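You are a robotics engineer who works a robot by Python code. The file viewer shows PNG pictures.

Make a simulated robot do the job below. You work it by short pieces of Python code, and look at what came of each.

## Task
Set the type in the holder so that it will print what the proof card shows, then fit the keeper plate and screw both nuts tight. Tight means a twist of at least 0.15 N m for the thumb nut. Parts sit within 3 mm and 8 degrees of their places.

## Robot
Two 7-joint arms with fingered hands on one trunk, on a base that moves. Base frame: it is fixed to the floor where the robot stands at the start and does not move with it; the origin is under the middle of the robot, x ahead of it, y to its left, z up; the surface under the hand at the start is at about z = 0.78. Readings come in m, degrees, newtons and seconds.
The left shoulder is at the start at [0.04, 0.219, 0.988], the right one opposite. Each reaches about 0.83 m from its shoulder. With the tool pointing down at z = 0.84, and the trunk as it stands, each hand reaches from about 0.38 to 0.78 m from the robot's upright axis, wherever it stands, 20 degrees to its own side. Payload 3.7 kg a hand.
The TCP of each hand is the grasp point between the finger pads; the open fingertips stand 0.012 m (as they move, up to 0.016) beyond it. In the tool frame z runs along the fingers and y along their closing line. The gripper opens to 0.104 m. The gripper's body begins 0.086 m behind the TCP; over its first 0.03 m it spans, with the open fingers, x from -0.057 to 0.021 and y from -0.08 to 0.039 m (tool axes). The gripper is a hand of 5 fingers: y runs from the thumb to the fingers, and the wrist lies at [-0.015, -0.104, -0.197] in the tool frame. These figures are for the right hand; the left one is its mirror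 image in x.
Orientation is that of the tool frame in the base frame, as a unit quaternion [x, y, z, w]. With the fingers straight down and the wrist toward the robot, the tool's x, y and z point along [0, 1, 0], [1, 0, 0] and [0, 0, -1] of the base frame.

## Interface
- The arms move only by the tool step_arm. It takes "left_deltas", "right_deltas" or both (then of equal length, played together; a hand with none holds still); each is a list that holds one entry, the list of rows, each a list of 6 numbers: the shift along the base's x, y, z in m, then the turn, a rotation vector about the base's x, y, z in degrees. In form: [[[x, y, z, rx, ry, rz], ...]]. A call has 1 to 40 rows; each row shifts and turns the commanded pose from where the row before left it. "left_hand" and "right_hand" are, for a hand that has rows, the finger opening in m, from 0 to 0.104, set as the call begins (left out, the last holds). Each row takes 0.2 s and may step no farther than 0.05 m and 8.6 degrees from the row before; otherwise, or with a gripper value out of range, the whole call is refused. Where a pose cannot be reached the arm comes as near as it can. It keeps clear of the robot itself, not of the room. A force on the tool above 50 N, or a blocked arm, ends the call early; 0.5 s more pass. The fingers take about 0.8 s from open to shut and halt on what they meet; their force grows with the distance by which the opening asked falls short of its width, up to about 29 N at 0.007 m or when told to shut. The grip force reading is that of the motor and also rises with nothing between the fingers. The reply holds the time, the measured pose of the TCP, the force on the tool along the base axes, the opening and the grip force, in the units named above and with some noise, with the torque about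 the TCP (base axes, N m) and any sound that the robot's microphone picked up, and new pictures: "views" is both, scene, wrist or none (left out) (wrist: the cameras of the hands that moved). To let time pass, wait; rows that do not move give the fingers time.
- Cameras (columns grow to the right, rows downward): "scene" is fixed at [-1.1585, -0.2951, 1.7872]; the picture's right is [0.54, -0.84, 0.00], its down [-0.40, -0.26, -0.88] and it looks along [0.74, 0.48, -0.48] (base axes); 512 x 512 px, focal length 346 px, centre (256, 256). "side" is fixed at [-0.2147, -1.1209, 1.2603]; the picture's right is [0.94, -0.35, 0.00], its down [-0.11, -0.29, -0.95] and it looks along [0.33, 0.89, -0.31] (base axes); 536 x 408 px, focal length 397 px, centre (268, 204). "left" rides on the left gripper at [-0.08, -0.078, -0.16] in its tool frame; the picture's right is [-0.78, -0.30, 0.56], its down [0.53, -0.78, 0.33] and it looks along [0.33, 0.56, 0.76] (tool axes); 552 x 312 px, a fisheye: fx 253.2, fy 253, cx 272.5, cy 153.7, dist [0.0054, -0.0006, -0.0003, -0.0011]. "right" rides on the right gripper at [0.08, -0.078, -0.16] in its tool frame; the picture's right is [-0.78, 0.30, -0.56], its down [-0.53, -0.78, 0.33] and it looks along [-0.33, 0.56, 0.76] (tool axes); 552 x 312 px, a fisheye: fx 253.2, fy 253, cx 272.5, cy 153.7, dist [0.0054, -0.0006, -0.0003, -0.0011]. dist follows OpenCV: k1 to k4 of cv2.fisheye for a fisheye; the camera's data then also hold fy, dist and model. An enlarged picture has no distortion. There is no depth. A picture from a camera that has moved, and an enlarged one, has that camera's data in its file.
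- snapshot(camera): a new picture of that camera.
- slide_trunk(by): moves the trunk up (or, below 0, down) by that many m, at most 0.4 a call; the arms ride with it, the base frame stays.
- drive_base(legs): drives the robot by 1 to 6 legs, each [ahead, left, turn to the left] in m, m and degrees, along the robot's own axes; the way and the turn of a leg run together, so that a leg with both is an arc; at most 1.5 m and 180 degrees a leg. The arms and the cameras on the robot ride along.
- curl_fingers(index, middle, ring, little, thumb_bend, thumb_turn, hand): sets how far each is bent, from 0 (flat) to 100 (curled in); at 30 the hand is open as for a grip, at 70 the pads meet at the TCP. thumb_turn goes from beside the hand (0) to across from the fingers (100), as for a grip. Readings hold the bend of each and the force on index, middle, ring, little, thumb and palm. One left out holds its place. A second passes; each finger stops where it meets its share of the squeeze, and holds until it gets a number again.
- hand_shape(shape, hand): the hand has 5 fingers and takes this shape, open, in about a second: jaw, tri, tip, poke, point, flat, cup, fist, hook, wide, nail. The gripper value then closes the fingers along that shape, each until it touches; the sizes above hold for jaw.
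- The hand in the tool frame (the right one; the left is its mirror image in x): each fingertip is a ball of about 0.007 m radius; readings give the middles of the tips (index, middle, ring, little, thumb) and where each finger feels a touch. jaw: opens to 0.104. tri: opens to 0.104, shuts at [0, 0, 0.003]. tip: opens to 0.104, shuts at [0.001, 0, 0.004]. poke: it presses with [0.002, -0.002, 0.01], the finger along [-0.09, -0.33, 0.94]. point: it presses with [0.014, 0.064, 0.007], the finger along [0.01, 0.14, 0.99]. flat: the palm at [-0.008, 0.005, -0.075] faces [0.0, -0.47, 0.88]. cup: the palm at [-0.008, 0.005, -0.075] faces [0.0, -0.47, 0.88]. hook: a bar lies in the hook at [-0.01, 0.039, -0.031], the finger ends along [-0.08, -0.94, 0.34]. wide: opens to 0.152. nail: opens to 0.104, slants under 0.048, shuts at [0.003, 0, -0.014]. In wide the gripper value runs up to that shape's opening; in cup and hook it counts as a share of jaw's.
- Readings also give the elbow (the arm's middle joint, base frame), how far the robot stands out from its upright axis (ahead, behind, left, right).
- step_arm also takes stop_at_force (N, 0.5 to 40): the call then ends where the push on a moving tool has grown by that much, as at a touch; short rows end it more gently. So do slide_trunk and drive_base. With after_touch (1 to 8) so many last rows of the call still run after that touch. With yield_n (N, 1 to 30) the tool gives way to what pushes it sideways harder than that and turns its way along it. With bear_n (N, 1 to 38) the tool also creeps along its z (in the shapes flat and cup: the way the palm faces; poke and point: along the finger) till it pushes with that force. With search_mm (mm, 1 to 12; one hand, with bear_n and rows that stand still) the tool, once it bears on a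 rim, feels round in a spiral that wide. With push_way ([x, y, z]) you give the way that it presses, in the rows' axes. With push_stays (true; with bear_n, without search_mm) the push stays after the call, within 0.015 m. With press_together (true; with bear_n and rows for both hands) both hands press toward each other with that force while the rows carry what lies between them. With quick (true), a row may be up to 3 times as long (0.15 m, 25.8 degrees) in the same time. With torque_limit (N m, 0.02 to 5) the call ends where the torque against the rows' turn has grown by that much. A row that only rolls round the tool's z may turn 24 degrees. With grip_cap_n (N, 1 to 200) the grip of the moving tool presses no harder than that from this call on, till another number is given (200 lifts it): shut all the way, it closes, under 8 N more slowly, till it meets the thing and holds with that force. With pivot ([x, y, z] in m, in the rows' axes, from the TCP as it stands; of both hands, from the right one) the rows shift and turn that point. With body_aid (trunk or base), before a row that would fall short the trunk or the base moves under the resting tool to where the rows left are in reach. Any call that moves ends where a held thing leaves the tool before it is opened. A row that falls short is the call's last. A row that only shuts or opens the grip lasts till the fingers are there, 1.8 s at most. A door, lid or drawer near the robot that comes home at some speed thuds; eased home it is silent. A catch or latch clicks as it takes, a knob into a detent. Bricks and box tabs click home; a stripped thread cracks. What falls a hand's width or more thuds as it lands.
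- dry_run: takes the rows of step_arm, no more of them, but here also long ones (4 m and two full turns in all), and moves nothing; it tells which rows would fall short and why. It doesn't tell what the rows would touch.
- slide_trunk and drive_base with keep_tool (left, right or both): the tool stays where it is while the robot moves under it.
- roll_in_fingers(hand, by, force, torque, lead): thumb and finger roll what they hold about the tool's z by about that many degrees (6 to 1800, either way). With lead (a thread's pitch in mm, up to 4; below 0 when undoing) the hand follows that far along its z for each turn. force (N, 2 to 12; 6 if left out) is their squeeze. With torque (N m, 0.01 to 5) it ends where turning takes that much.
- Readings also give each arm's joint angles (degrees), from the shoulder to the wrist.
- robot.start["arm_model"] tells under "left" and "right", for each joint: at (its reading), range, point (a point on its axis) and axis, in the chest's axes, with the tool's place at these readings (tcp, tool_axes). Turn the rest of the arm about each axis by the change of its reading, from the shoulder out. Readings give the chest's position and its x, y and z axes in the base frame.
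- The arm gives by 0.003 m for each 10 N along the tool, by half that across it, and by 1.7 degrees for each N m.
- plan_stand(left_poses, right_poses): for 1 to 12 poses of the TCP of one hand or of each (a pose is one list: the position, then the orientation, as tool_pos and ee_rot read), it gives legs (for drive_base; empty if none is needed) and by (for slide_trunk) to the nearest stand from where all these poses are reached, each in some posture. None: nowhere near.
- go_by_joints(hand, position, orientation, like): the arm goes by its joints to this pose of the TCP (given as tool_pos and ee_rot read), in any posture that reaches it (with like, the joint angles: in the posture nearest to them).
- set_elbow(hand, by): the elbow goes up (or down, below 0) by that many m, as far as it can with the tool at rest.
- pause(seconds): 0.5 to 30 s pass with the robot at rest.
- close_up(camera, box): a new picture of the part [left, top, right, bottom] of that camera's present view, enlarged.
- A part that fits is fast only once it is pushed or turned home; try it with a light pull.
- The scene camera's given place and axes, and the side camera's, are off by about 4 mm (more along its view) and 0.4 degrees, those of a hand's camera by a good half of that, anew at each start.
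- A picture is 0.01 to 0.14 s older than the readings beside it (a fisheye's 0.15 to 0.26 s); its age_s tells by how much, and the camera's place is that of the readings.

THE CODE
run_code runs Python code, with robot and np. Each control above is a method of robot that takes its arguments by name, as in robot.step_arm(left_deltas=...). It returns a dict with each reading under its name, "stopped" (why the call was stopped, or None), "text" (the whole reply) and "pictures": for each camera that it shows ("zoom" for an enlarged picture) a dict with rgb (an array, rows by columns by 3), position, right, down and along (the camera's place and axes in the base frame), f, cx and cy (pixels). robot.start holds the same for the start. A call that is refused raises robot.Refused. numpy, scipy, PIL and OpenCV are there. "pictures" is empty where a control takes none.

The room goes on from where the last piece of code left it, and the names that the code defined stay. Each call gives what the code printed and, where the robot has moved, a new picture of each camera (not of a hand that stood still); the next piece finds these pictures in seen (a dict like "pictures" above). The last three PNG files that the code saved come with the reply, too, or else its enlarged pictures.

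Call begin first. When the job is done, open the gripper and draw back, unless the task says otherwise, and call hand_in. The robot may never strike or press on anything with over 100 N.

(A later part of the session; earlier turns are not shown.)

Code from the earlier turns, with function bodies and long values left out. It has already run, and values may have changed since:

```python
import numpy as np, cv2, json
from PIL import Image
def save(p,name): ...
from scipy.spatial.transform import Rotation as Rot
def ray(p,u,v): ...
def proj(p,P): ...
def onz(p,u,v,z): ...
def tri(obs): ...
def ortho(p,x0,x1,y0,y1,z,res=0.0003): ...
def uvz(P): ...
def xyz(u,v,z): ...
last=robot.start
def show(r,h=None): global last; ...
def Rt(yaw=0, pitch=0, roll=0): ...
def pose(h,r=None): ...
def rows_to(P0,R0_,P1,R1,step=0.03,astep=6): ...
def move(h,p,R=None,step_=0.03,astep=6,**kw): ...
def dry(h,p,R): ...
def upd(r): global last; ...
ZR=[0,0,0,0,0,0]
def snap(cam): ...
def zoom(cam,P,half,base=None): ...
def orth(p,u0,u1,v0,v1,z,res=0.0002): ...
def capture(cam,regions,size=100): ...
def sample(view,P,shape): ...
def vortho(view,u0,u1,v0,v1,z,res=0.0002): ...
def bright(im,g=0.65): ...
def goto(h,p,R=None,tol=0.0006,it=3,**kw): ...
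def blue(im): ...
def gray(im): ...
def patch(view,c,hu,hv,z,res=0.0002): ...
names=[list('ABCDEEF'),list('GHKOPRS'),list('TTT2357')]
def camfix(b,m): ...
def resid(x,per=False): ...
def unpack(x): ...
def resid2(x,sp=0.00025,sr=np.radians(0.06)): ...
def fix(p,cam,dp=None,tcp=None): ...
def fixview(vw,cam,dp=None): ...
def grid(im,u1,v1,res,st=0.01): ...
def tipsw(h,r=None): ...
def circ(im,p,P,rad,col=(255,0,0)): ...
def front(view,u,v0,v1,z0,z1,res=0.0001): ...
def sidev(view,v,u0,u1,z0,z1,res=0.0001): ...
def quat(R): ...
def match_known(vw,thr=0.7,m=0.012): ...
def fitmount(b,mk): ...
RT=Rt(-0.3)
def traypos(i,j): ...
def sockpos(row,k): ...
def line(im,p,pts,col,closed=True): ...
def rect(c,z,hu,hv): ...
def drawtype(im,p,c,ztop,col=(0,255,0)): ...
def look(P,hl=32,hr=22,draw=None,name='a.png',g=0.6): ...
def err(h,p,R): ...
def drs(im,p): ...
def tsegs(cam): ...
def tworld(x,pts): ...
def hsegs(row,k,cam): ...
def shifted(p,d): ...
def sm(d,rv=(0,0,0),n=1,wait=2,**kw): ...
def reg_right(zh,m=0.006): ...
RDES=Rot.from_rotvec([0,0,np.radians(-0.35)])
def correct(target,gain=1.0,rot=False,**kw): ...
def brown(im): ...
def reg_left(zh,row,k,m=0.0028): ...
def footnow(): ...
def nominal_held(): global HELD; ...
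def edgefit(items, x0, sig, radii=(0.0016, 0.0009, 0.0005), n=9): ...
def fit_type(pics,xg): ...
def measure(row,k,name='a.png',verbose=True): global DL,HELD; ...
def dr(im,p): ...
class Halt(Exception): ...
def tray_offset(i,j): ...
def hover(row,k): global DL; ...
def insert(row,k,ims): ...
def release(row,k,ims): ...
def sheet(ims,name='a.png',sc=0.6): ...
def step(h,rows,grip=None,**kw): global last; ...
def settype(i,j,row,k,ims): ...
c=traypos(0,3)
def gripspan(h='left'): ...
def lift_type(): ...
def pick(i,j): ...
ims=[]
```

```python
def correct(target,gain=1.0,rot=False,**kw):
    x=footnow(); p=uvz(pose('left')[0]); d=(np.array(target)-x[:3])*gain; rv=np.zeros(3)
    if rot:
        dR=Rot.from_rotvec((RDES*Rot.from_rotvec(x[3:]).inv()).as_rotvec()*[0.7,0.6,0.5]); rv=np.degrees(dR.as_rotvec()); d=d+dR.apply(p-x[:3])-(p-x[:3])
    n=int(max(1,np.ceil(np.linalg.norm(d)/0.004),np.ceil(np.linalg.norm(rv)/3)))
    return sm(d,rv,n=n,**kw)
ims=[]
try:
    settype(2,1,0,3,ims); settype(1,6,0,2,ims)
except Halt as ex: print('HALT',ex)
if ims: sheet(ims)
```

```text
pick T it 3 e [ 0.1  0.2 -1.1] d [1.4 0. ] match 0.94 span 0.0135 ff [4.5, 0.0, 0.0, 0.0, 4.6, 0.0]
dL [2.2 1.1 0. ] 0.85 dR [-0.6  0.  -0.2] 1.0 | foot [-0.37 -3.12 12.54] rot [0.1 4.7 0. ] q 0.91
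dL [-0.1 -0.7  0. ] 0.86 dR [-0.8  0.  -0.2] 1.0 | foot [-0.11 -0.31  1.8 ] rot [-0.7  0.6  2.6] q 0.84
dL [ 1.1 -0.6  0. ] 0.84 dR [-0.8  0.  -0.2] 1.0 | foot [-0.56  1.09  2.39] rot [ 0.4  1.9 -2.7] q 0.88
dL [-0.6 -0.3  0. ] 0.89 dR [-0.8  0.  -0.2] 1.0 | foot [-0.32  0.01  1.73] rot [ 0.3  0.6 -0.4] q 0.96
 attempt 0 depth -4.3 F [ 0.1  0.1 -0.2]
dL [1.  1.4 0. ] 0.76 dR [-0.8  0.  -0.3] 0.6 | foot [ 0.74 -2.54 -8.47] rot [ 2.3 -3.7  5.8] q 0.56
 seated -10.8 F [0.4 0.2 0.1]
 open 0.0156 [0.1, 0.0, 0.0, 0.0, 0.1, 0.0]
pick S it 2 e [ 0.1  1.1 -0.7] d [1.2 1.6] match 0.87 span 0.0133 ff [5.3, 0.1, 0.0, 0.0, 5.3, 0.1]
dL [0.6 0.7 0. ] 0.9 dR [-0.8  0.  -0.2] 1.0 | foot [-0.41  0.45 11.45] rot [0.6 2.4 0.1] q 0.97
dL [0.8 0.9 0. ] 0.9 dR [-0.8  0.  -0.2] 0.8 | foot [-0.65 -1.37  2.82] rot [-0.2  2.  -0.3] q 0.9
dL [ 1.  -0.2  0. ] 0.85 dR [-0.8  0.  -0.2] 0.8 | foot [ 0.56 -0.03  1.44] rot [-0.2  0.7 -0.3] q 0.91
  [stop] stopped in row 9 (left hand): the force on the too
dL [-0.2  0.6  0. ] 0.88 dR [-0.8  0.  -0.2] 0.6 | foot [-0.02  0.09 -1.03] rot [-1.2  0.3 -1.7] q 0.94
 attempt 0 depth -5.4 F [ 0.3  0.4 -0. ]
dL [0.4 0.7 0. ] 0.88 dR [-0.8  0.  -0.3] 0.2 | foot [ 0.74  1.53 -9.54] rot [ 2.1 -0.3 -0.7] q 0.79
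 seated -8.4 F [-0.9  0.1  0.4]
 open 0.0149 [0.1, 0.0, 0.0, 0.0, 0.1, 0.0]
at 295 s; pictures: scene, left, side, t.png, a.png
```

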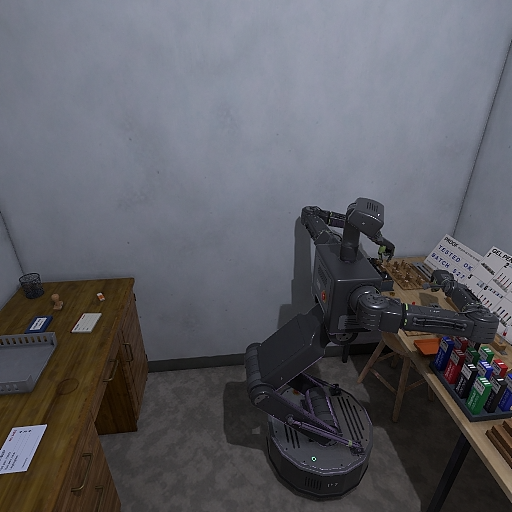

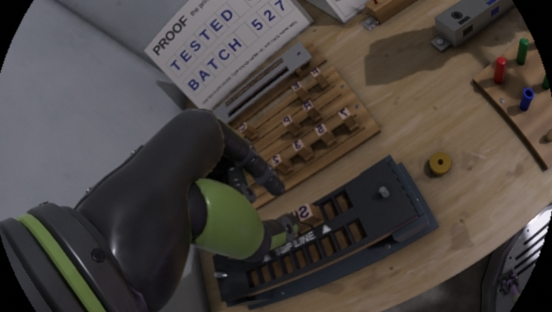

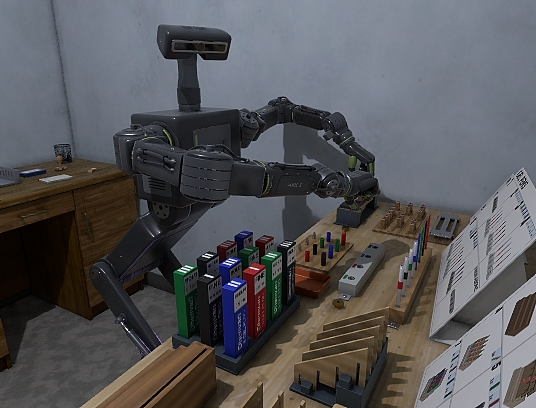

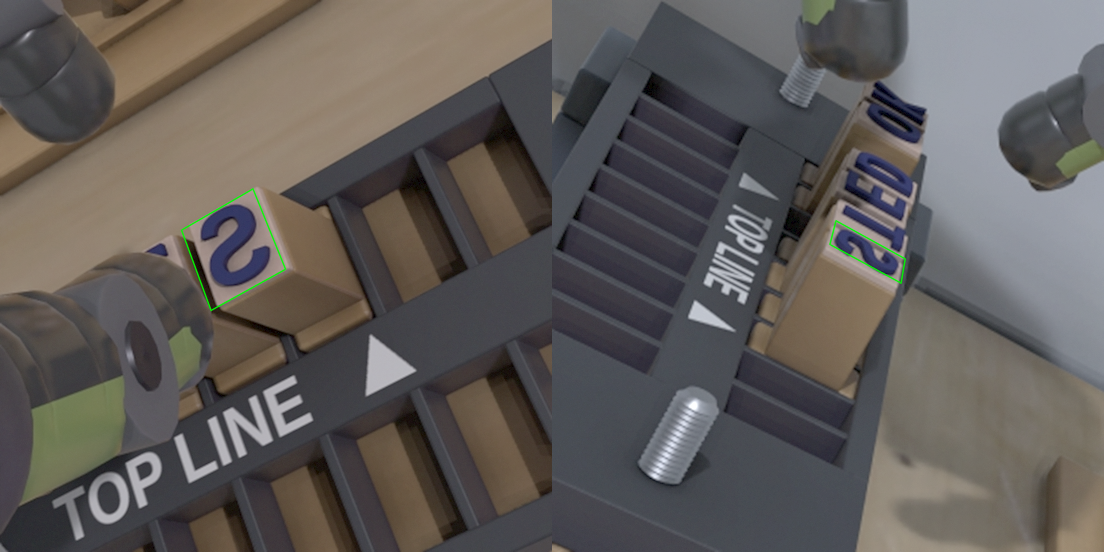

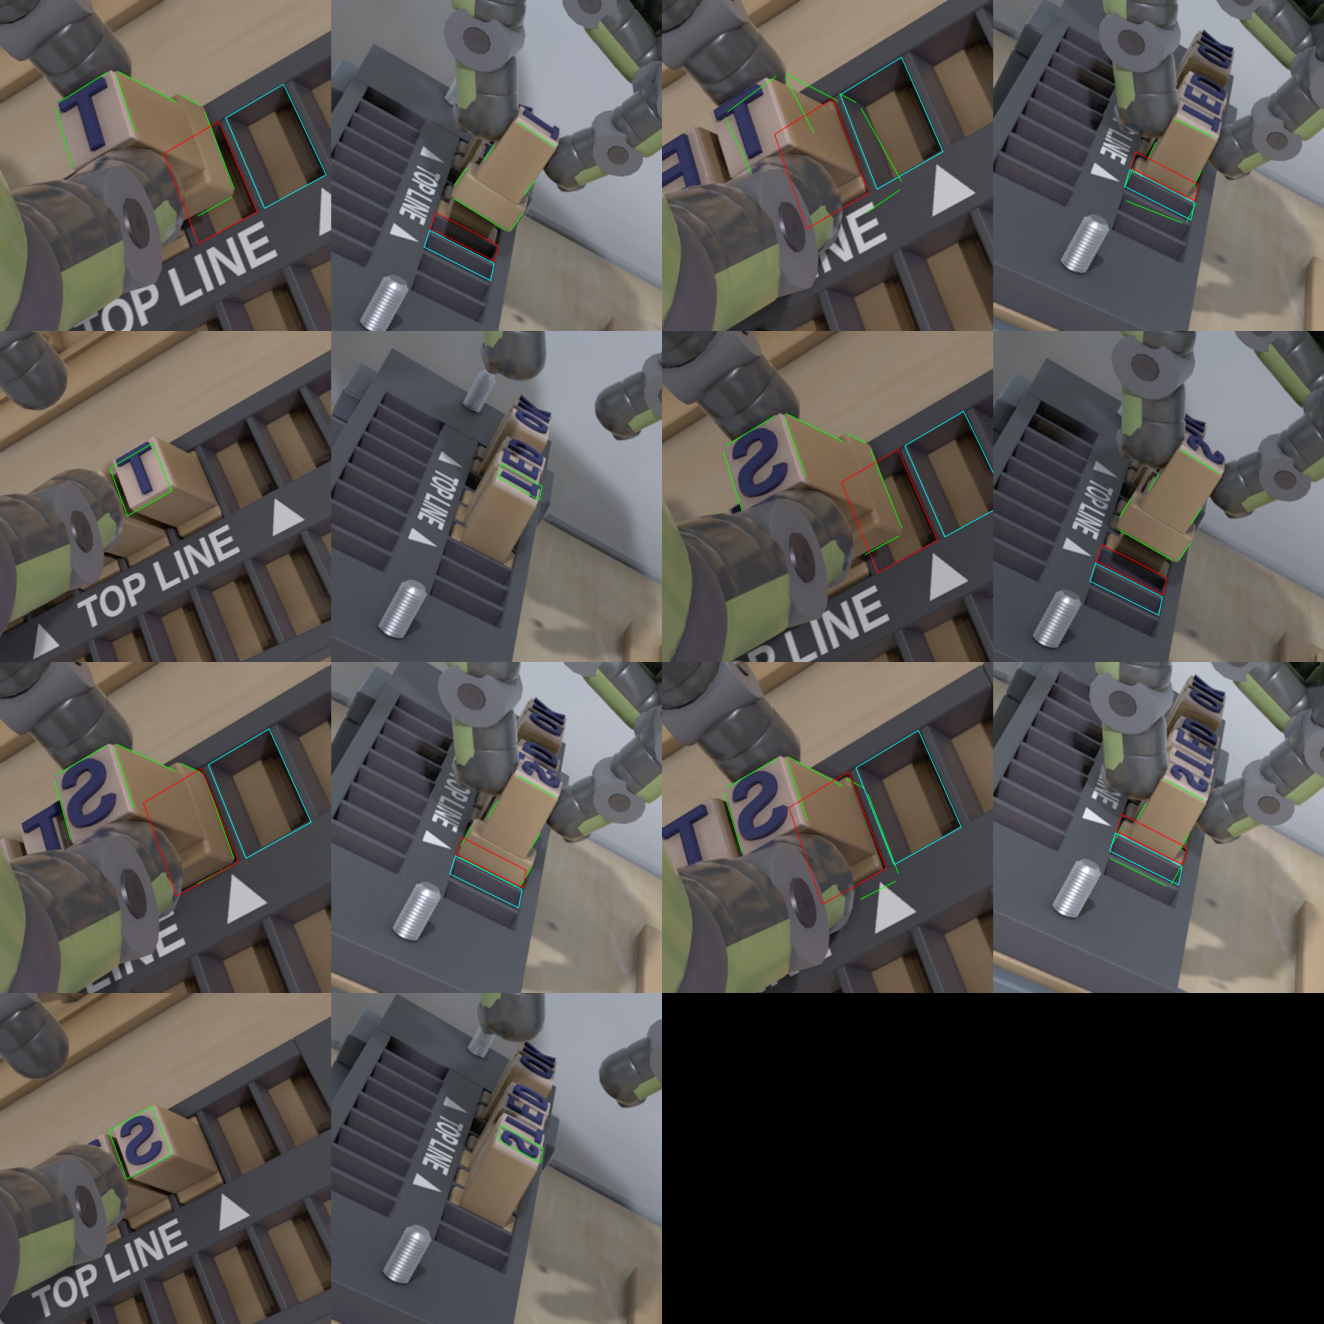

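```python
_reg_right=reg_right; DR=np.array([-0.0008,0,-0.0002])
def reg_right(zh):
    global DR
    d,q=_reg_right(zh)
    if q>=0.4: DR=d
    return DR.copy(),q
ims=[]
try:
    settype(0,5,0,1,ims); settype(2,2,0,0,ims)
except Halt as ex: print('HALT',ex)
if ims: sheet(ims)
```

```text
pick E it 1 e [ 0.5 -1.   0.1] d [-0.2 -0.2] match 0.92 span 0.0121 ff [5.9, 0.0, 0.0, 0.0, 5.9, 0.0]
dL [1.4 0.1 0. ] 0.9 dR [-0.8  0.  -0.3] 0.8 | foot [-0.66 -2.93  9.16] rot [-0.3  4.8 -1.4] q 0.95
dL [ 0.3 -0.7  0. ] 0.89 dR [-0.8  0.  -0.2] 0.6 | foot [ 1.82 -0.44  3.07] rot [-0.3  0.3  1.4] q 0.87
dL [ 1.4 -0.3  0. ] 0.94 dR [-0.6  0.  -0.2] 0.6 | foot [ 0.02 -0.35  2.62] rot [-0.2  1.2  1.6] q 0.87
  [stop] stopped in row 10 (left hand): the force on the to
dL [ 0.4 -0.4  0. ] 0.91 dR [-0.6  0.  -0.2] 0.6 | foot [-1.21  1.   -0.3 ] rot [ 0.6  2.3 -3.4] q 0.94
 attempt 0 depth -1.1 F [-0.3  0.1  1.8]
dL [-1.2 -0.9  0. ] 0.91 dR [-0.6  0.  -0.2] 0.6 | foot [ 1.73 -1.57  1.  ] rot [-0.9 -0.5  2. ] q 0.87
dL [0.5 0.9 0. ] 0.85 dR [-0.6  0.  -0.2] 0.6 | foot [-0.73 -0.21  1.74] rot [-0.8  0.8  0. ] q 0.98
 attempt 1 depth -5.5 F [ 0.1 -0.1  0.2]
dL [0.7 0.2 0. ] 0.94 dR [-0.6  0.  -0.2] 0.2 | foot [ 0.48  0.87 -8.03] rot [ 2.  -1.2 -2.3] q 0.73
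 seated -8.6 F [1.  0.  0.4]
 open 0.015 [0.0, 0.0, 0.1, 0.0, 0.0, 0.1]
pick T it 2 e [-0.1 -0.1 -0.8] d [0.  0.4] match 0.93 span 0.013 ff [6.1, 0.0, 0.0, 0.1, 6.2, 0.1]
dL [ 0.5 -0.1  0. ] 0.88 dR [-0.8  0.  -0.2] 1.0 | foot [ 1.49 -2.48 12.33] rot [-0.4  2.   1.2] q 0.87
dL [-0.  -0.4  0. ] 0.83 dR [-0.8  0.  -0.4] 0.4 | foot [ 0.29 -1.05  2.77] rot [-0.1 -0.   0.7] q 0.92
  [stop] stopped in row 9 (left hand): the force on the too
dL [1. 1. 0.] 0.74 dR [-0.8  0.  -0.4] 0.2 | foot [-0.02 -0.07 -0.53] rot [-1.  -0.1 -1.8] q 0.9
 attempt 0 depth -4.1 F [ 0.5  0.  -0.1]
  [stop] stopped in row 10 (left hand): the force on the to
dL [-0.8  0.9  0. ] 0.74 dR [-0.8  0.  -0.4] 0 | foot [ 0.6   3.46 -8.61] rot [ 7.5 -0.5 -2.5] q 0.62
 seated -8.6 F [-0.2  0.7  1.4]
 open 0.0143 [0.0, 0.0, 0.0, 0.1, 0.1, 0.0]
at 361 s; pictures: scene, left, side, t.png, a.png
```

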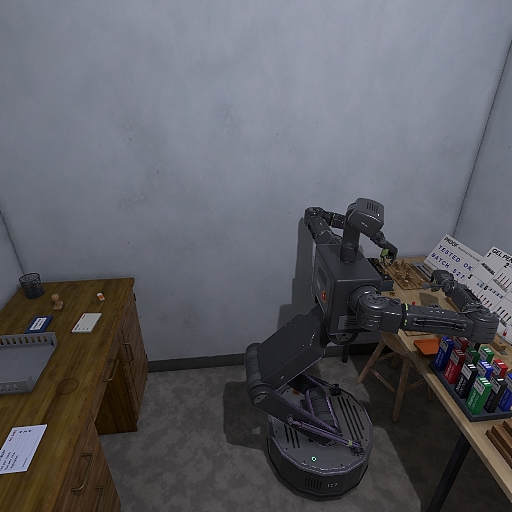

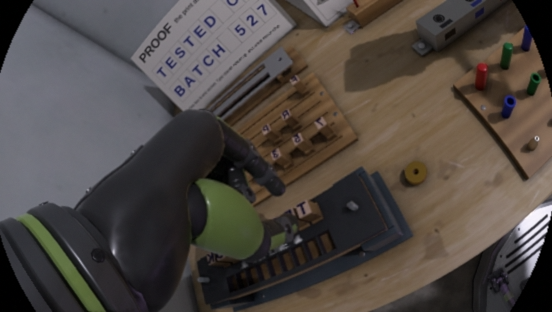

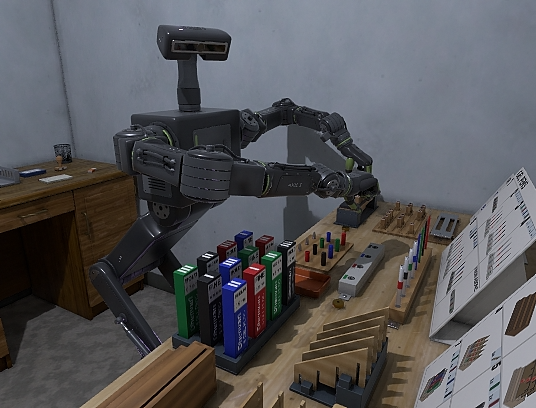

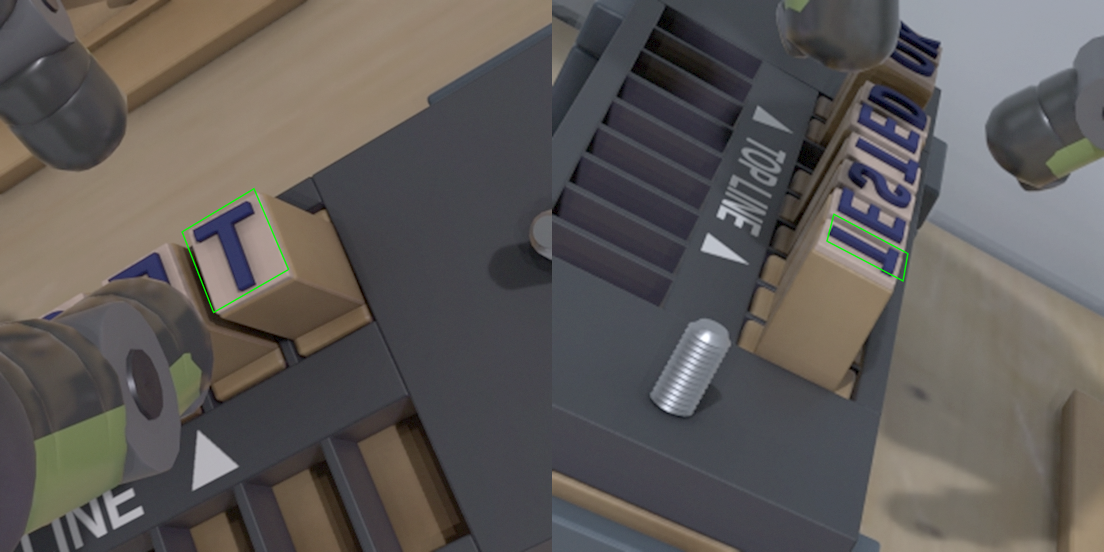

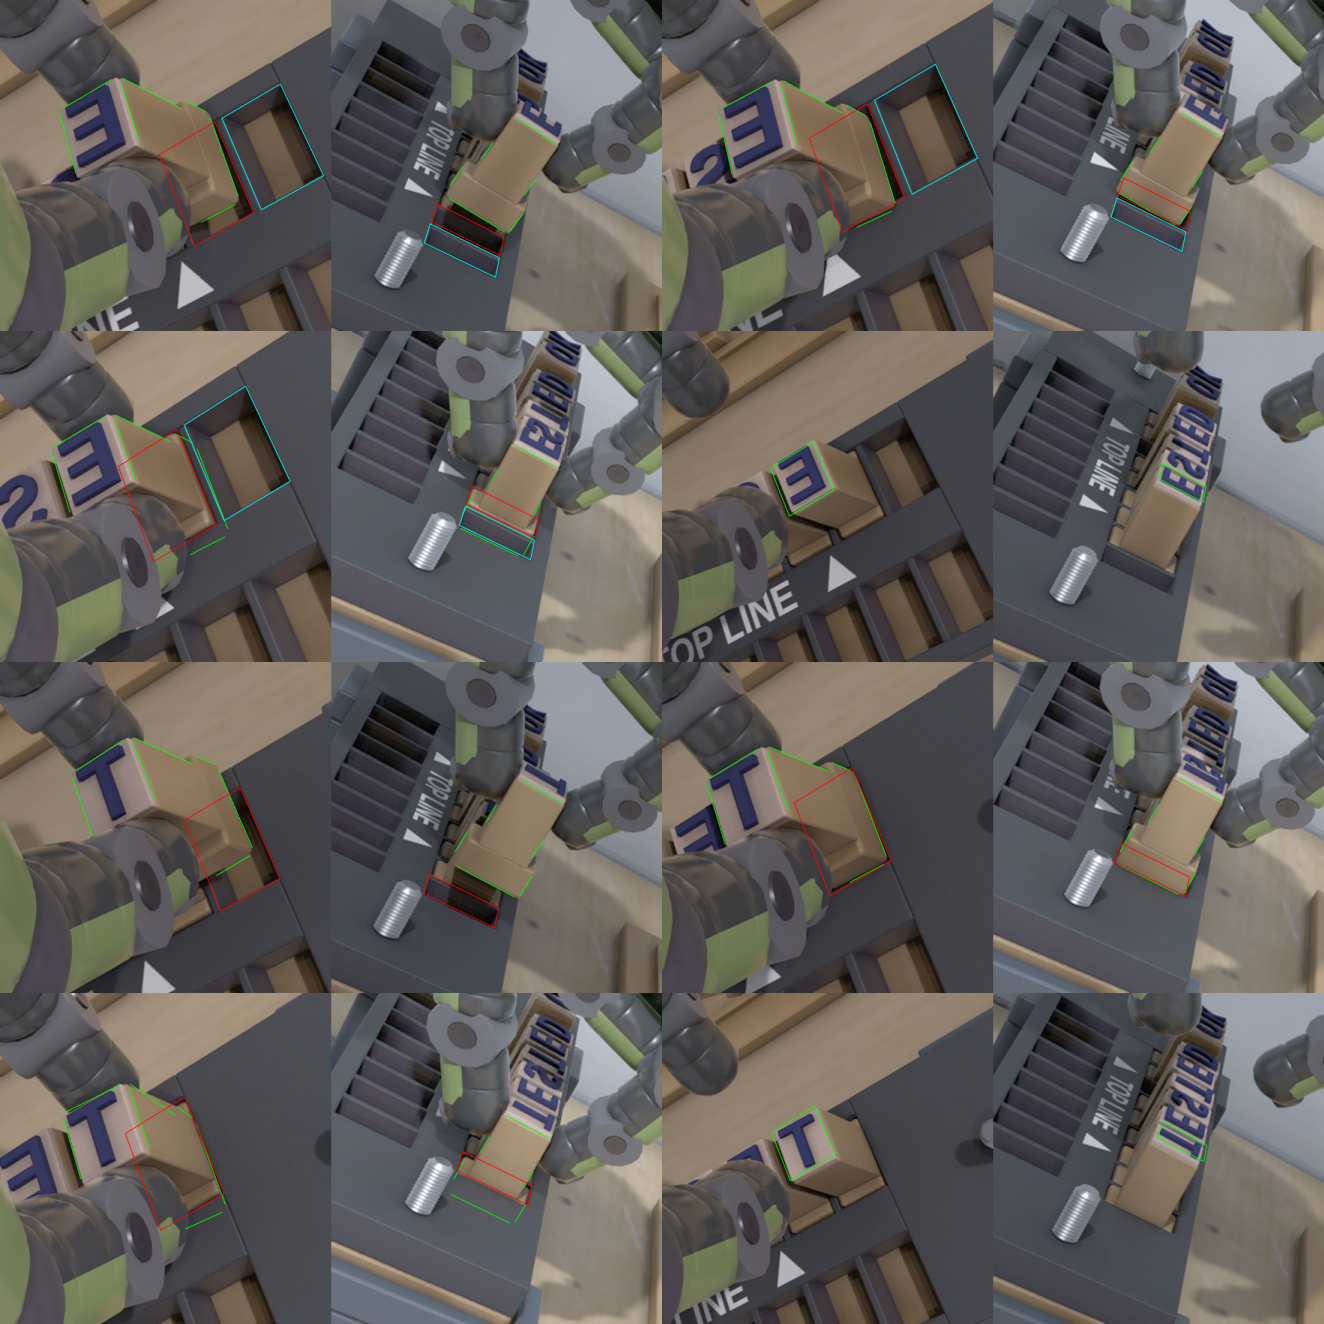

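```python
def insert(row,k,ims,final=0.0065):
    s=sockpos(row,k); ZT=0.8459
    x,q,im,_=measure(row,k,name=None); ims.append(im)
    if q<0.6: raise Halt('poor fit')
    correct(np.r_[s,ZT+0.003],rot=True,stop_at_force=2.5); upd(robot.pause(seconds=0.5))
    for attempt in range(8):
        for it in range(5):
            x,q,im,_=measure(row,k,name=None); e=np.r_[s,ZT+0.002]-x[:3]
            if q<0.55: ims.append(im); raise Halt('poor fit')
            rotbad=np.abs(np.degrees(x[3:])-[0,0,-0.35]).max()>2.2
            if (np.abs(e[:2]).max()<0.0011 and not rotbad and e[2]>-0.003) or it==4: break
            correct(np.r_[s,ZT+0.002],gain=0.6,rot=rotbad,stop_at_force=2.5); upd(robot.pause(seconds=0.5))
        h=x[2]-ZT; dz=h+0.004
        sm((e[0]*0.6,e[1]*0.6,-h*0.5),n=2,wait=0)
        r=sm((0,0,-(dz-h*0.5)),n=int(dz/0.0006)+1,wait=0,stop_at_force=2.5); r=upd(robot.pause(seconds=0.5))
        depth=footnow()[2]-ZT
        if depth>-0.0025 or r['stopped']:
            x,q,im,_=measure(row,k,name=None); ims.append(im); e=np.r_[s,0]-x[:3]
            if np.abs(e[:2]).max()<0.0008 or x[2]-ZT<-0.0007:
                r=sm((e[0],e[1],-0.004),n=8,wait=0,stop_at_force=3); r=upd(robot.pause(seconds=0.5)); depth=footnow()[2]-ZT
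        print(' attempt',attempt,'depth',round(depth*1000,1),'F',np.round(uvz(r['left_mean force']),1))
        if depth<-0.0028: break
        correct(np.r_[s,ZT+0.0025],gain=0.9); upd(robot.pause(seconds=0.5))
    else: raise Halt('no entry')
    for it in range(3):
        if depth<-final+0.001: break
        r=sm((0,0,-(final+depth)),n=max(2,int((final+depth)/0.0006)),wait=0,stop_at_force=2.5); r=upd(robot.pause(seconds=0.5)); depth=footnow()[2]-ZT
    x,q,im,_=measure(row,k,name=None); ims.append(im)
    print(' in',round(depth*1000,1),'F',np.round(uvz(r['left_mean force']),1),r['left_finger forces'])
    if x[2]-ZT>-0.0035: raise Halt('not deep enough')
ims=[]
try:
    pick(2,6); hover(1,8); insert(1,8,ims)
except Halt as ex: print('HALT',ex)
if ims: sheet(ims); Image.fromarray(ims[-1]).save('b.png')
```

```text
pick 7 it 3 e [ 1.1 -0.5 -0.9] d [0.8 0.4] match 0.92 span 0.0141 ff [5.2, 0.0, 0.0, 0.1, 5.1, 0.1]
dL [-0.6  0.3  0. ] 0.86 dR [-0.8  0.  -0.3] 1.0 | foot [-0.12 -4.28 12.51] rot [-0.5  2.1 -0.6] q 0.92
dL [0.8 1.8 0. ] 0.9 dR [-1.   0.  -0.2] 1.0 | foot [-0.13  1.55  2.44] rot [-0.3  1.3 -1.5] q 0.86
dL [-0.5  0.8  0. ] 0.86 dR [-1.   0.  -0.2] 1.0 | foot [-0.26  0.19  2.  ] rot [-0.2  1.2 -1.2] q 0.92
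  [stop] stopped in row 7 (left hand): the force on the too
dL [-0.2 -0.2  0. ] 0.87 dR [-1.   0.  -0.3] 1.0 | foot [ 0.24  0.52 -0.85] rot [ 0.5  1.7 -1.2] q 0.97
 attempt 0 depth -5.5 F [ 0.1 -0.1  0.2]
dL [-0.7 -0.1  0. ] 0.87 dR [-0.8  0.  -0.3] 1.0 | foot [-0.59  0.11 -6.13] rot [-0.2  2.2 -1.6] q 0.74
 in -7.2 F [ 0.   0.3 -0.2] [5.7, 0.0, 0.1, 0.0, 5.7, 0.0]
at 388 s; pictures: scene, left, side, a.png, b.png
```

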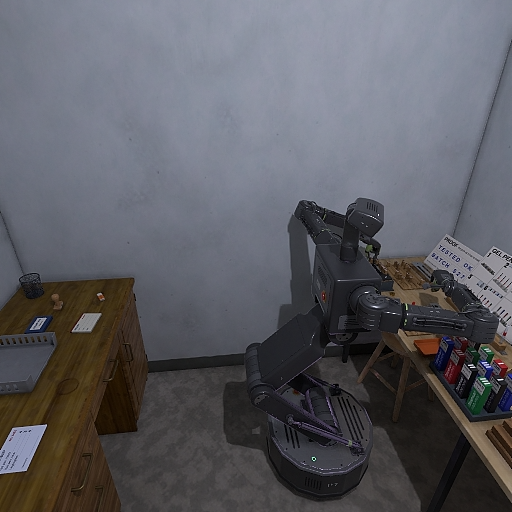

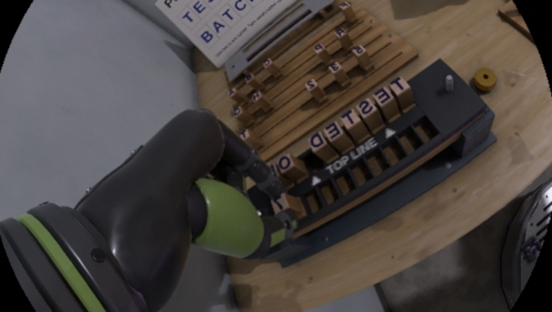

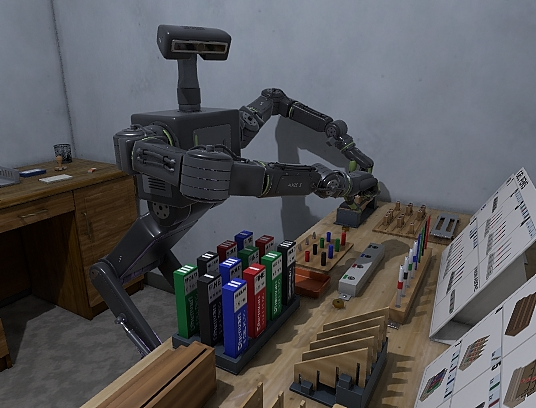

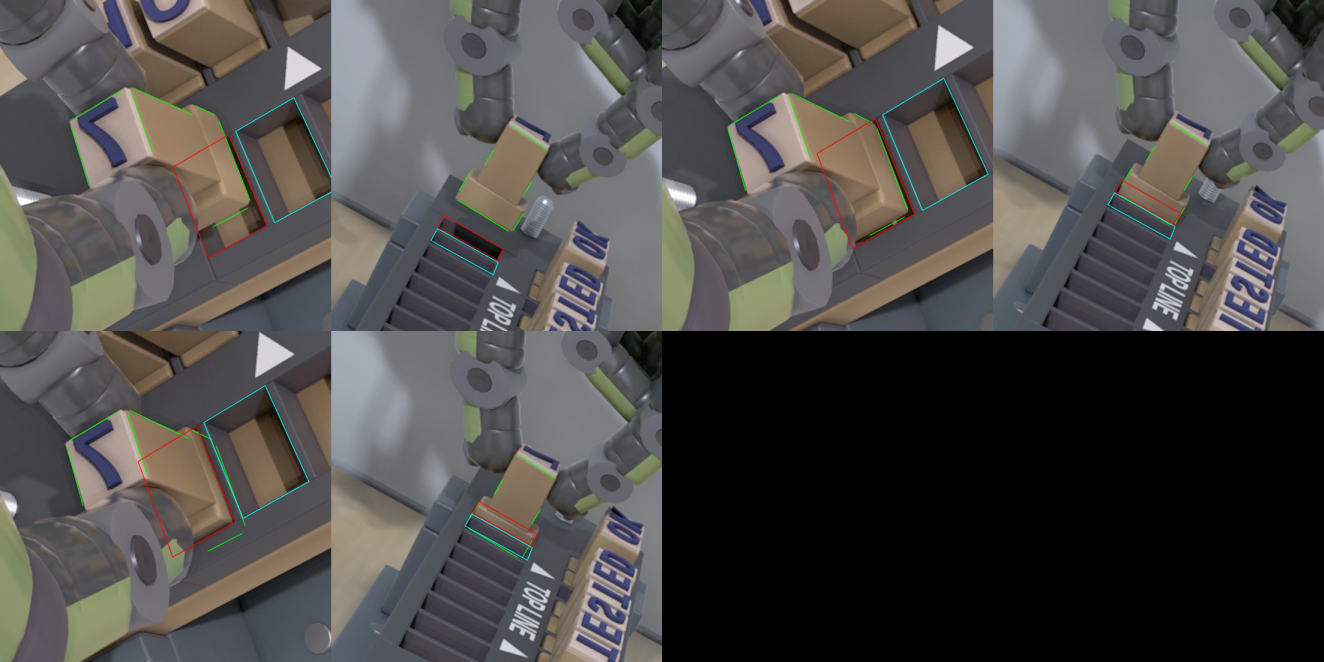

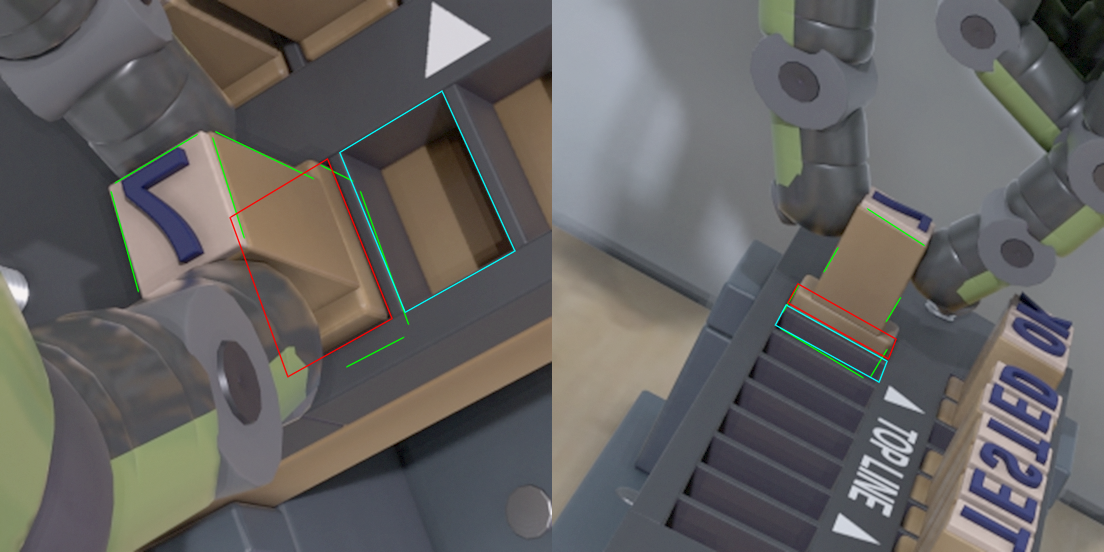

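```python
ims=[]
try:
    release(1,8,ims); settype(2,3,1,7,ims); settype(2,5,1,6,ims)
except Halt as ex: print('HALT',ex)
if ims: sheet(ims)
```

```text
open 0.0139 [0.0, 0.1, 0.1, 0.0, 0.0, 0.0]
pick 2 it 1 e [ 0.9 -0.2 -1.2] d [ 0.6 -0.2] match 0.94 span 0.0133 ff [6.7, 0.0, 0.1, 0.0, 6.5, 0.0]
dL [-0.2 -0.3  0. ] 0.85 dR [-0.8  0.  -0.2] 1.0 | foot [-0.95 -4.21  9.1 ] rot [-0.6  0.7 -0.9] q 0.91
dL [ 0.6 -0.3  0. ] 0.84 dR [-0.8  0.  -0.2] 1.0 | foot [0.58 0.19 2.95] rot [-1.   0.1 -0.9] q 0.79
 attempt 0 depth -2.8 F [-0.2 -0.5  0. ]
dL [-0.3 -1.1  0. ] 0.86 dR [-0.8  0.  -0.3] 1.0 | foot [-0.35  3.08 -8.  ] rot [ 2.9  2.1 -1.4] q 0.7
 in -8.3 F [-0.5  0.1  0.1] [6.8, 0.0, 0.0, 0.0, 6.9, 0.0]
 open 0.0175 [2.1, 0.0, 0.0, 0.0, 0.1, 0.0]
pick 5 it 2 e [-1.1 -0.6  0.2] d [ 0.  -0.2] match 0.89 span 0.0135 ff [6.1, 0.0, 0.1, 0.0, 6.1, 0.0]
dL [ 0.8 -0.   0. ] 0.89 dR [-0.4  0.  -0.2] 1.0 | foot [ 1.07 -1.95 10.28] rot [ 0.2  3.2 -0.3] q 0.85
dL [ 0.8 -0.5  0. ] 0.92 dR [-0.4  0.  -0.3] 1.0 | foot [-0.23 -0.99  2.54] rot [ 0.   1.6 -0.5] q 0.9
 attempt 0 depth -5.4 F [0.1 0.  0.2]
dL [-0.3  0.8  0. ] 0.91 dR [-0.4  0.  -0.2] 1.0 | foot [-0.64  0.26 -7.23] rot [ 0.9  3.3 -1.4] q 0.74
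 in -7.2 F [0.5 0.4 0.3] [6.0, 0.0, 0.0, 0.0, 5.5, 0.0]
 open 0.0159 [0.0, 0.0, 0.0, 0.0, 0.0, 0.1]
at 448 s; pictures: scene, left, side, t.png, a.png
```

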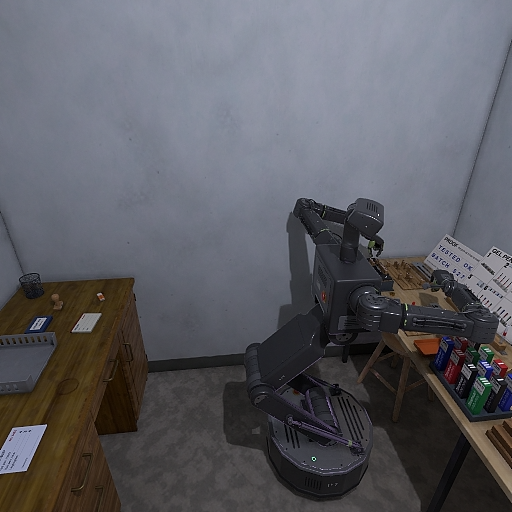

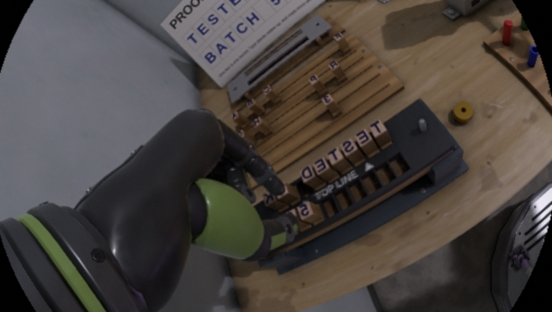

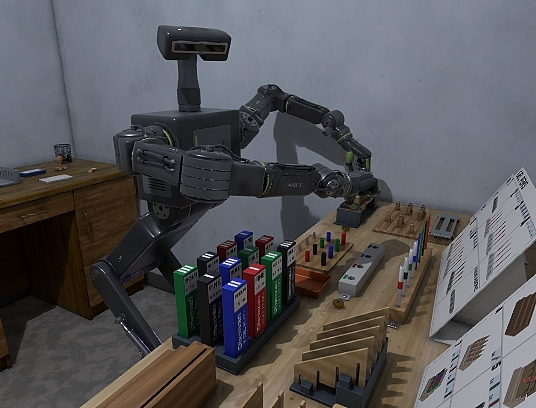

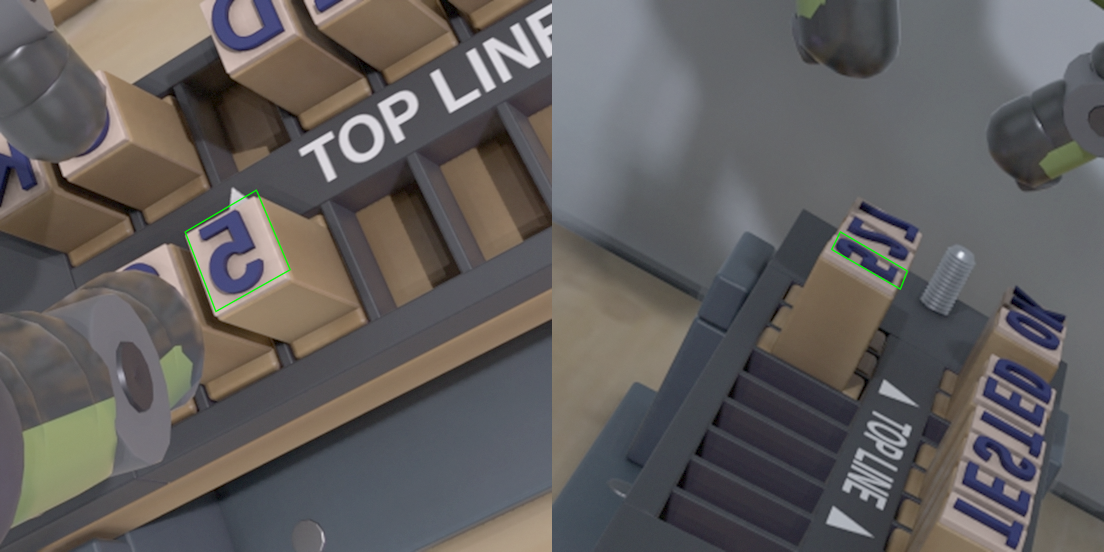

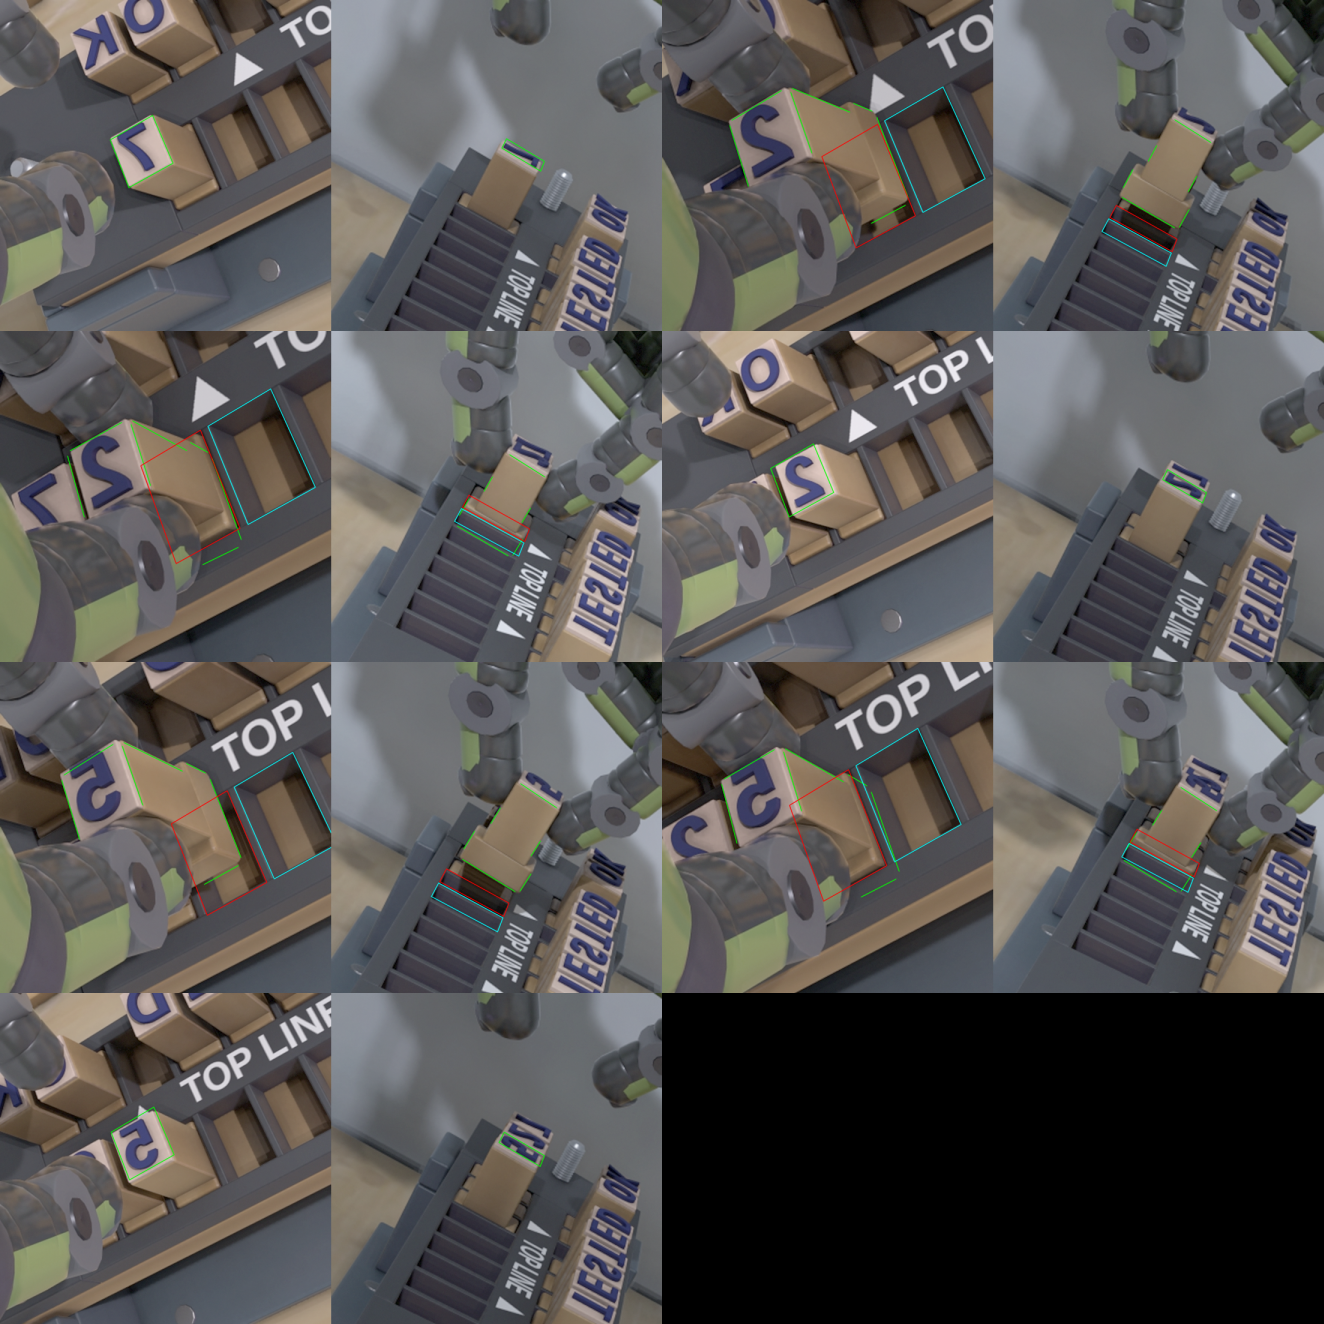

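```python
def settype(i,j,row,k,ims):
    pick(i,j); hover(row,k); insert(row,k,ims,final=0.0055); release(row,k,ims)
ims=[]
try:
    settype(1,1,1,4,ims); settype(0,2,1,3,ims)
except Halt as ex: print('HALT',ex)
if ims: sheet(ims)
```

```text
pick H it 1 e [-1.6  0.3 -0.2] d [-0.4  0.8] match 0.94 span 0.0133 ff [6.0, 0.0, 0.0, 0.1, 6.0, 0.1]
dL [1.2 0.1 0. ] 0.88 dR [-0.4  0.  -0.2] 1.0 | foot [-1.21 -4.71 10.45] rot [0.2 4.2 2.8] q 0.9
dL [ 0.4 -0.7  0. ] 0.89 dR [-0.4  0.  -0.2] 1.0 | foot [-0.62 -0.39  3.66] rot [-1.2  2.9 -4.8] q 0.88
dL [-0.2 -1.2  0. ] 0.9 dR [-0.6  0.  -0.2] 1.0 | foot [-0.17 -0.6   3.28] rot [ 0.2 -0.2 -0.9] q 0.89
 attempt 0 depth -5.2 F [-0.1 -0.2  0.2]
dL [ 1.  -0.5  0. ] 0.91 dR [-0.4  0.  -0.2] 1.0 | foot [-0.86 -0.25 -4.96] rot [-2.3  3.3 -1.2] q 0.71
 in -5.2 F [-0.1 -0.2  0.2] [6.0, 0.0, 0.0, 0.0, 6.0, 0.1]
 open 0.0163 [0.0, 0.0, 0.0, 0.0, 0.1, 0.0]
pick C it 0 e [-1.  -0.3  0.3] d [1.4 1. ] match 0.92 span 0.0138 ff [5.5, 0.0, 0.0, 0.0, 5.4, 0.1]
dL [0.8 1.3 0. ] 0.88 dR [-0.4  0.  -0.2] 1.0 | foot [-0.14 -4.99 14.07] rot [-0.2  6.6 -1.1] q 0.84
dL [0.4 0.2 0. ] 0.92 dR [-0.4  0.  -0.2] 1.0 | foot [-0.69  0.36  3.97] rot [-0.3  3.1 -1.2] q 0.91
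dL [-0.9 -0.7  0. ] 0.91 dR [-0.4  0.  -0.3] 1.0 | foot [-0.22  0.68  2.74] rot [ 0.1  0.6 -0.5] q 0.91
 attempt 0 depth -4.5 F [0.  0.  0.2]
dL [-0.7 -0.2  0. ] 0.94 dR [-0.4  0.  -0.2] 0.6 | foot [-0.64 -0.02 -5.09] rot [ 2.   0.  -0.2] q 0.79
 in -5.0 F [ 0.5  0.2 -0.3] [5.3, 0.0, 0.0, 0.1, 5.2, 0.0]
 open 0.0147 [0.2, 0.1, 0.0, 0.1, 0.0, 0.0]
at 503 s; pictures: scene, left, side, t.png, a.png
```

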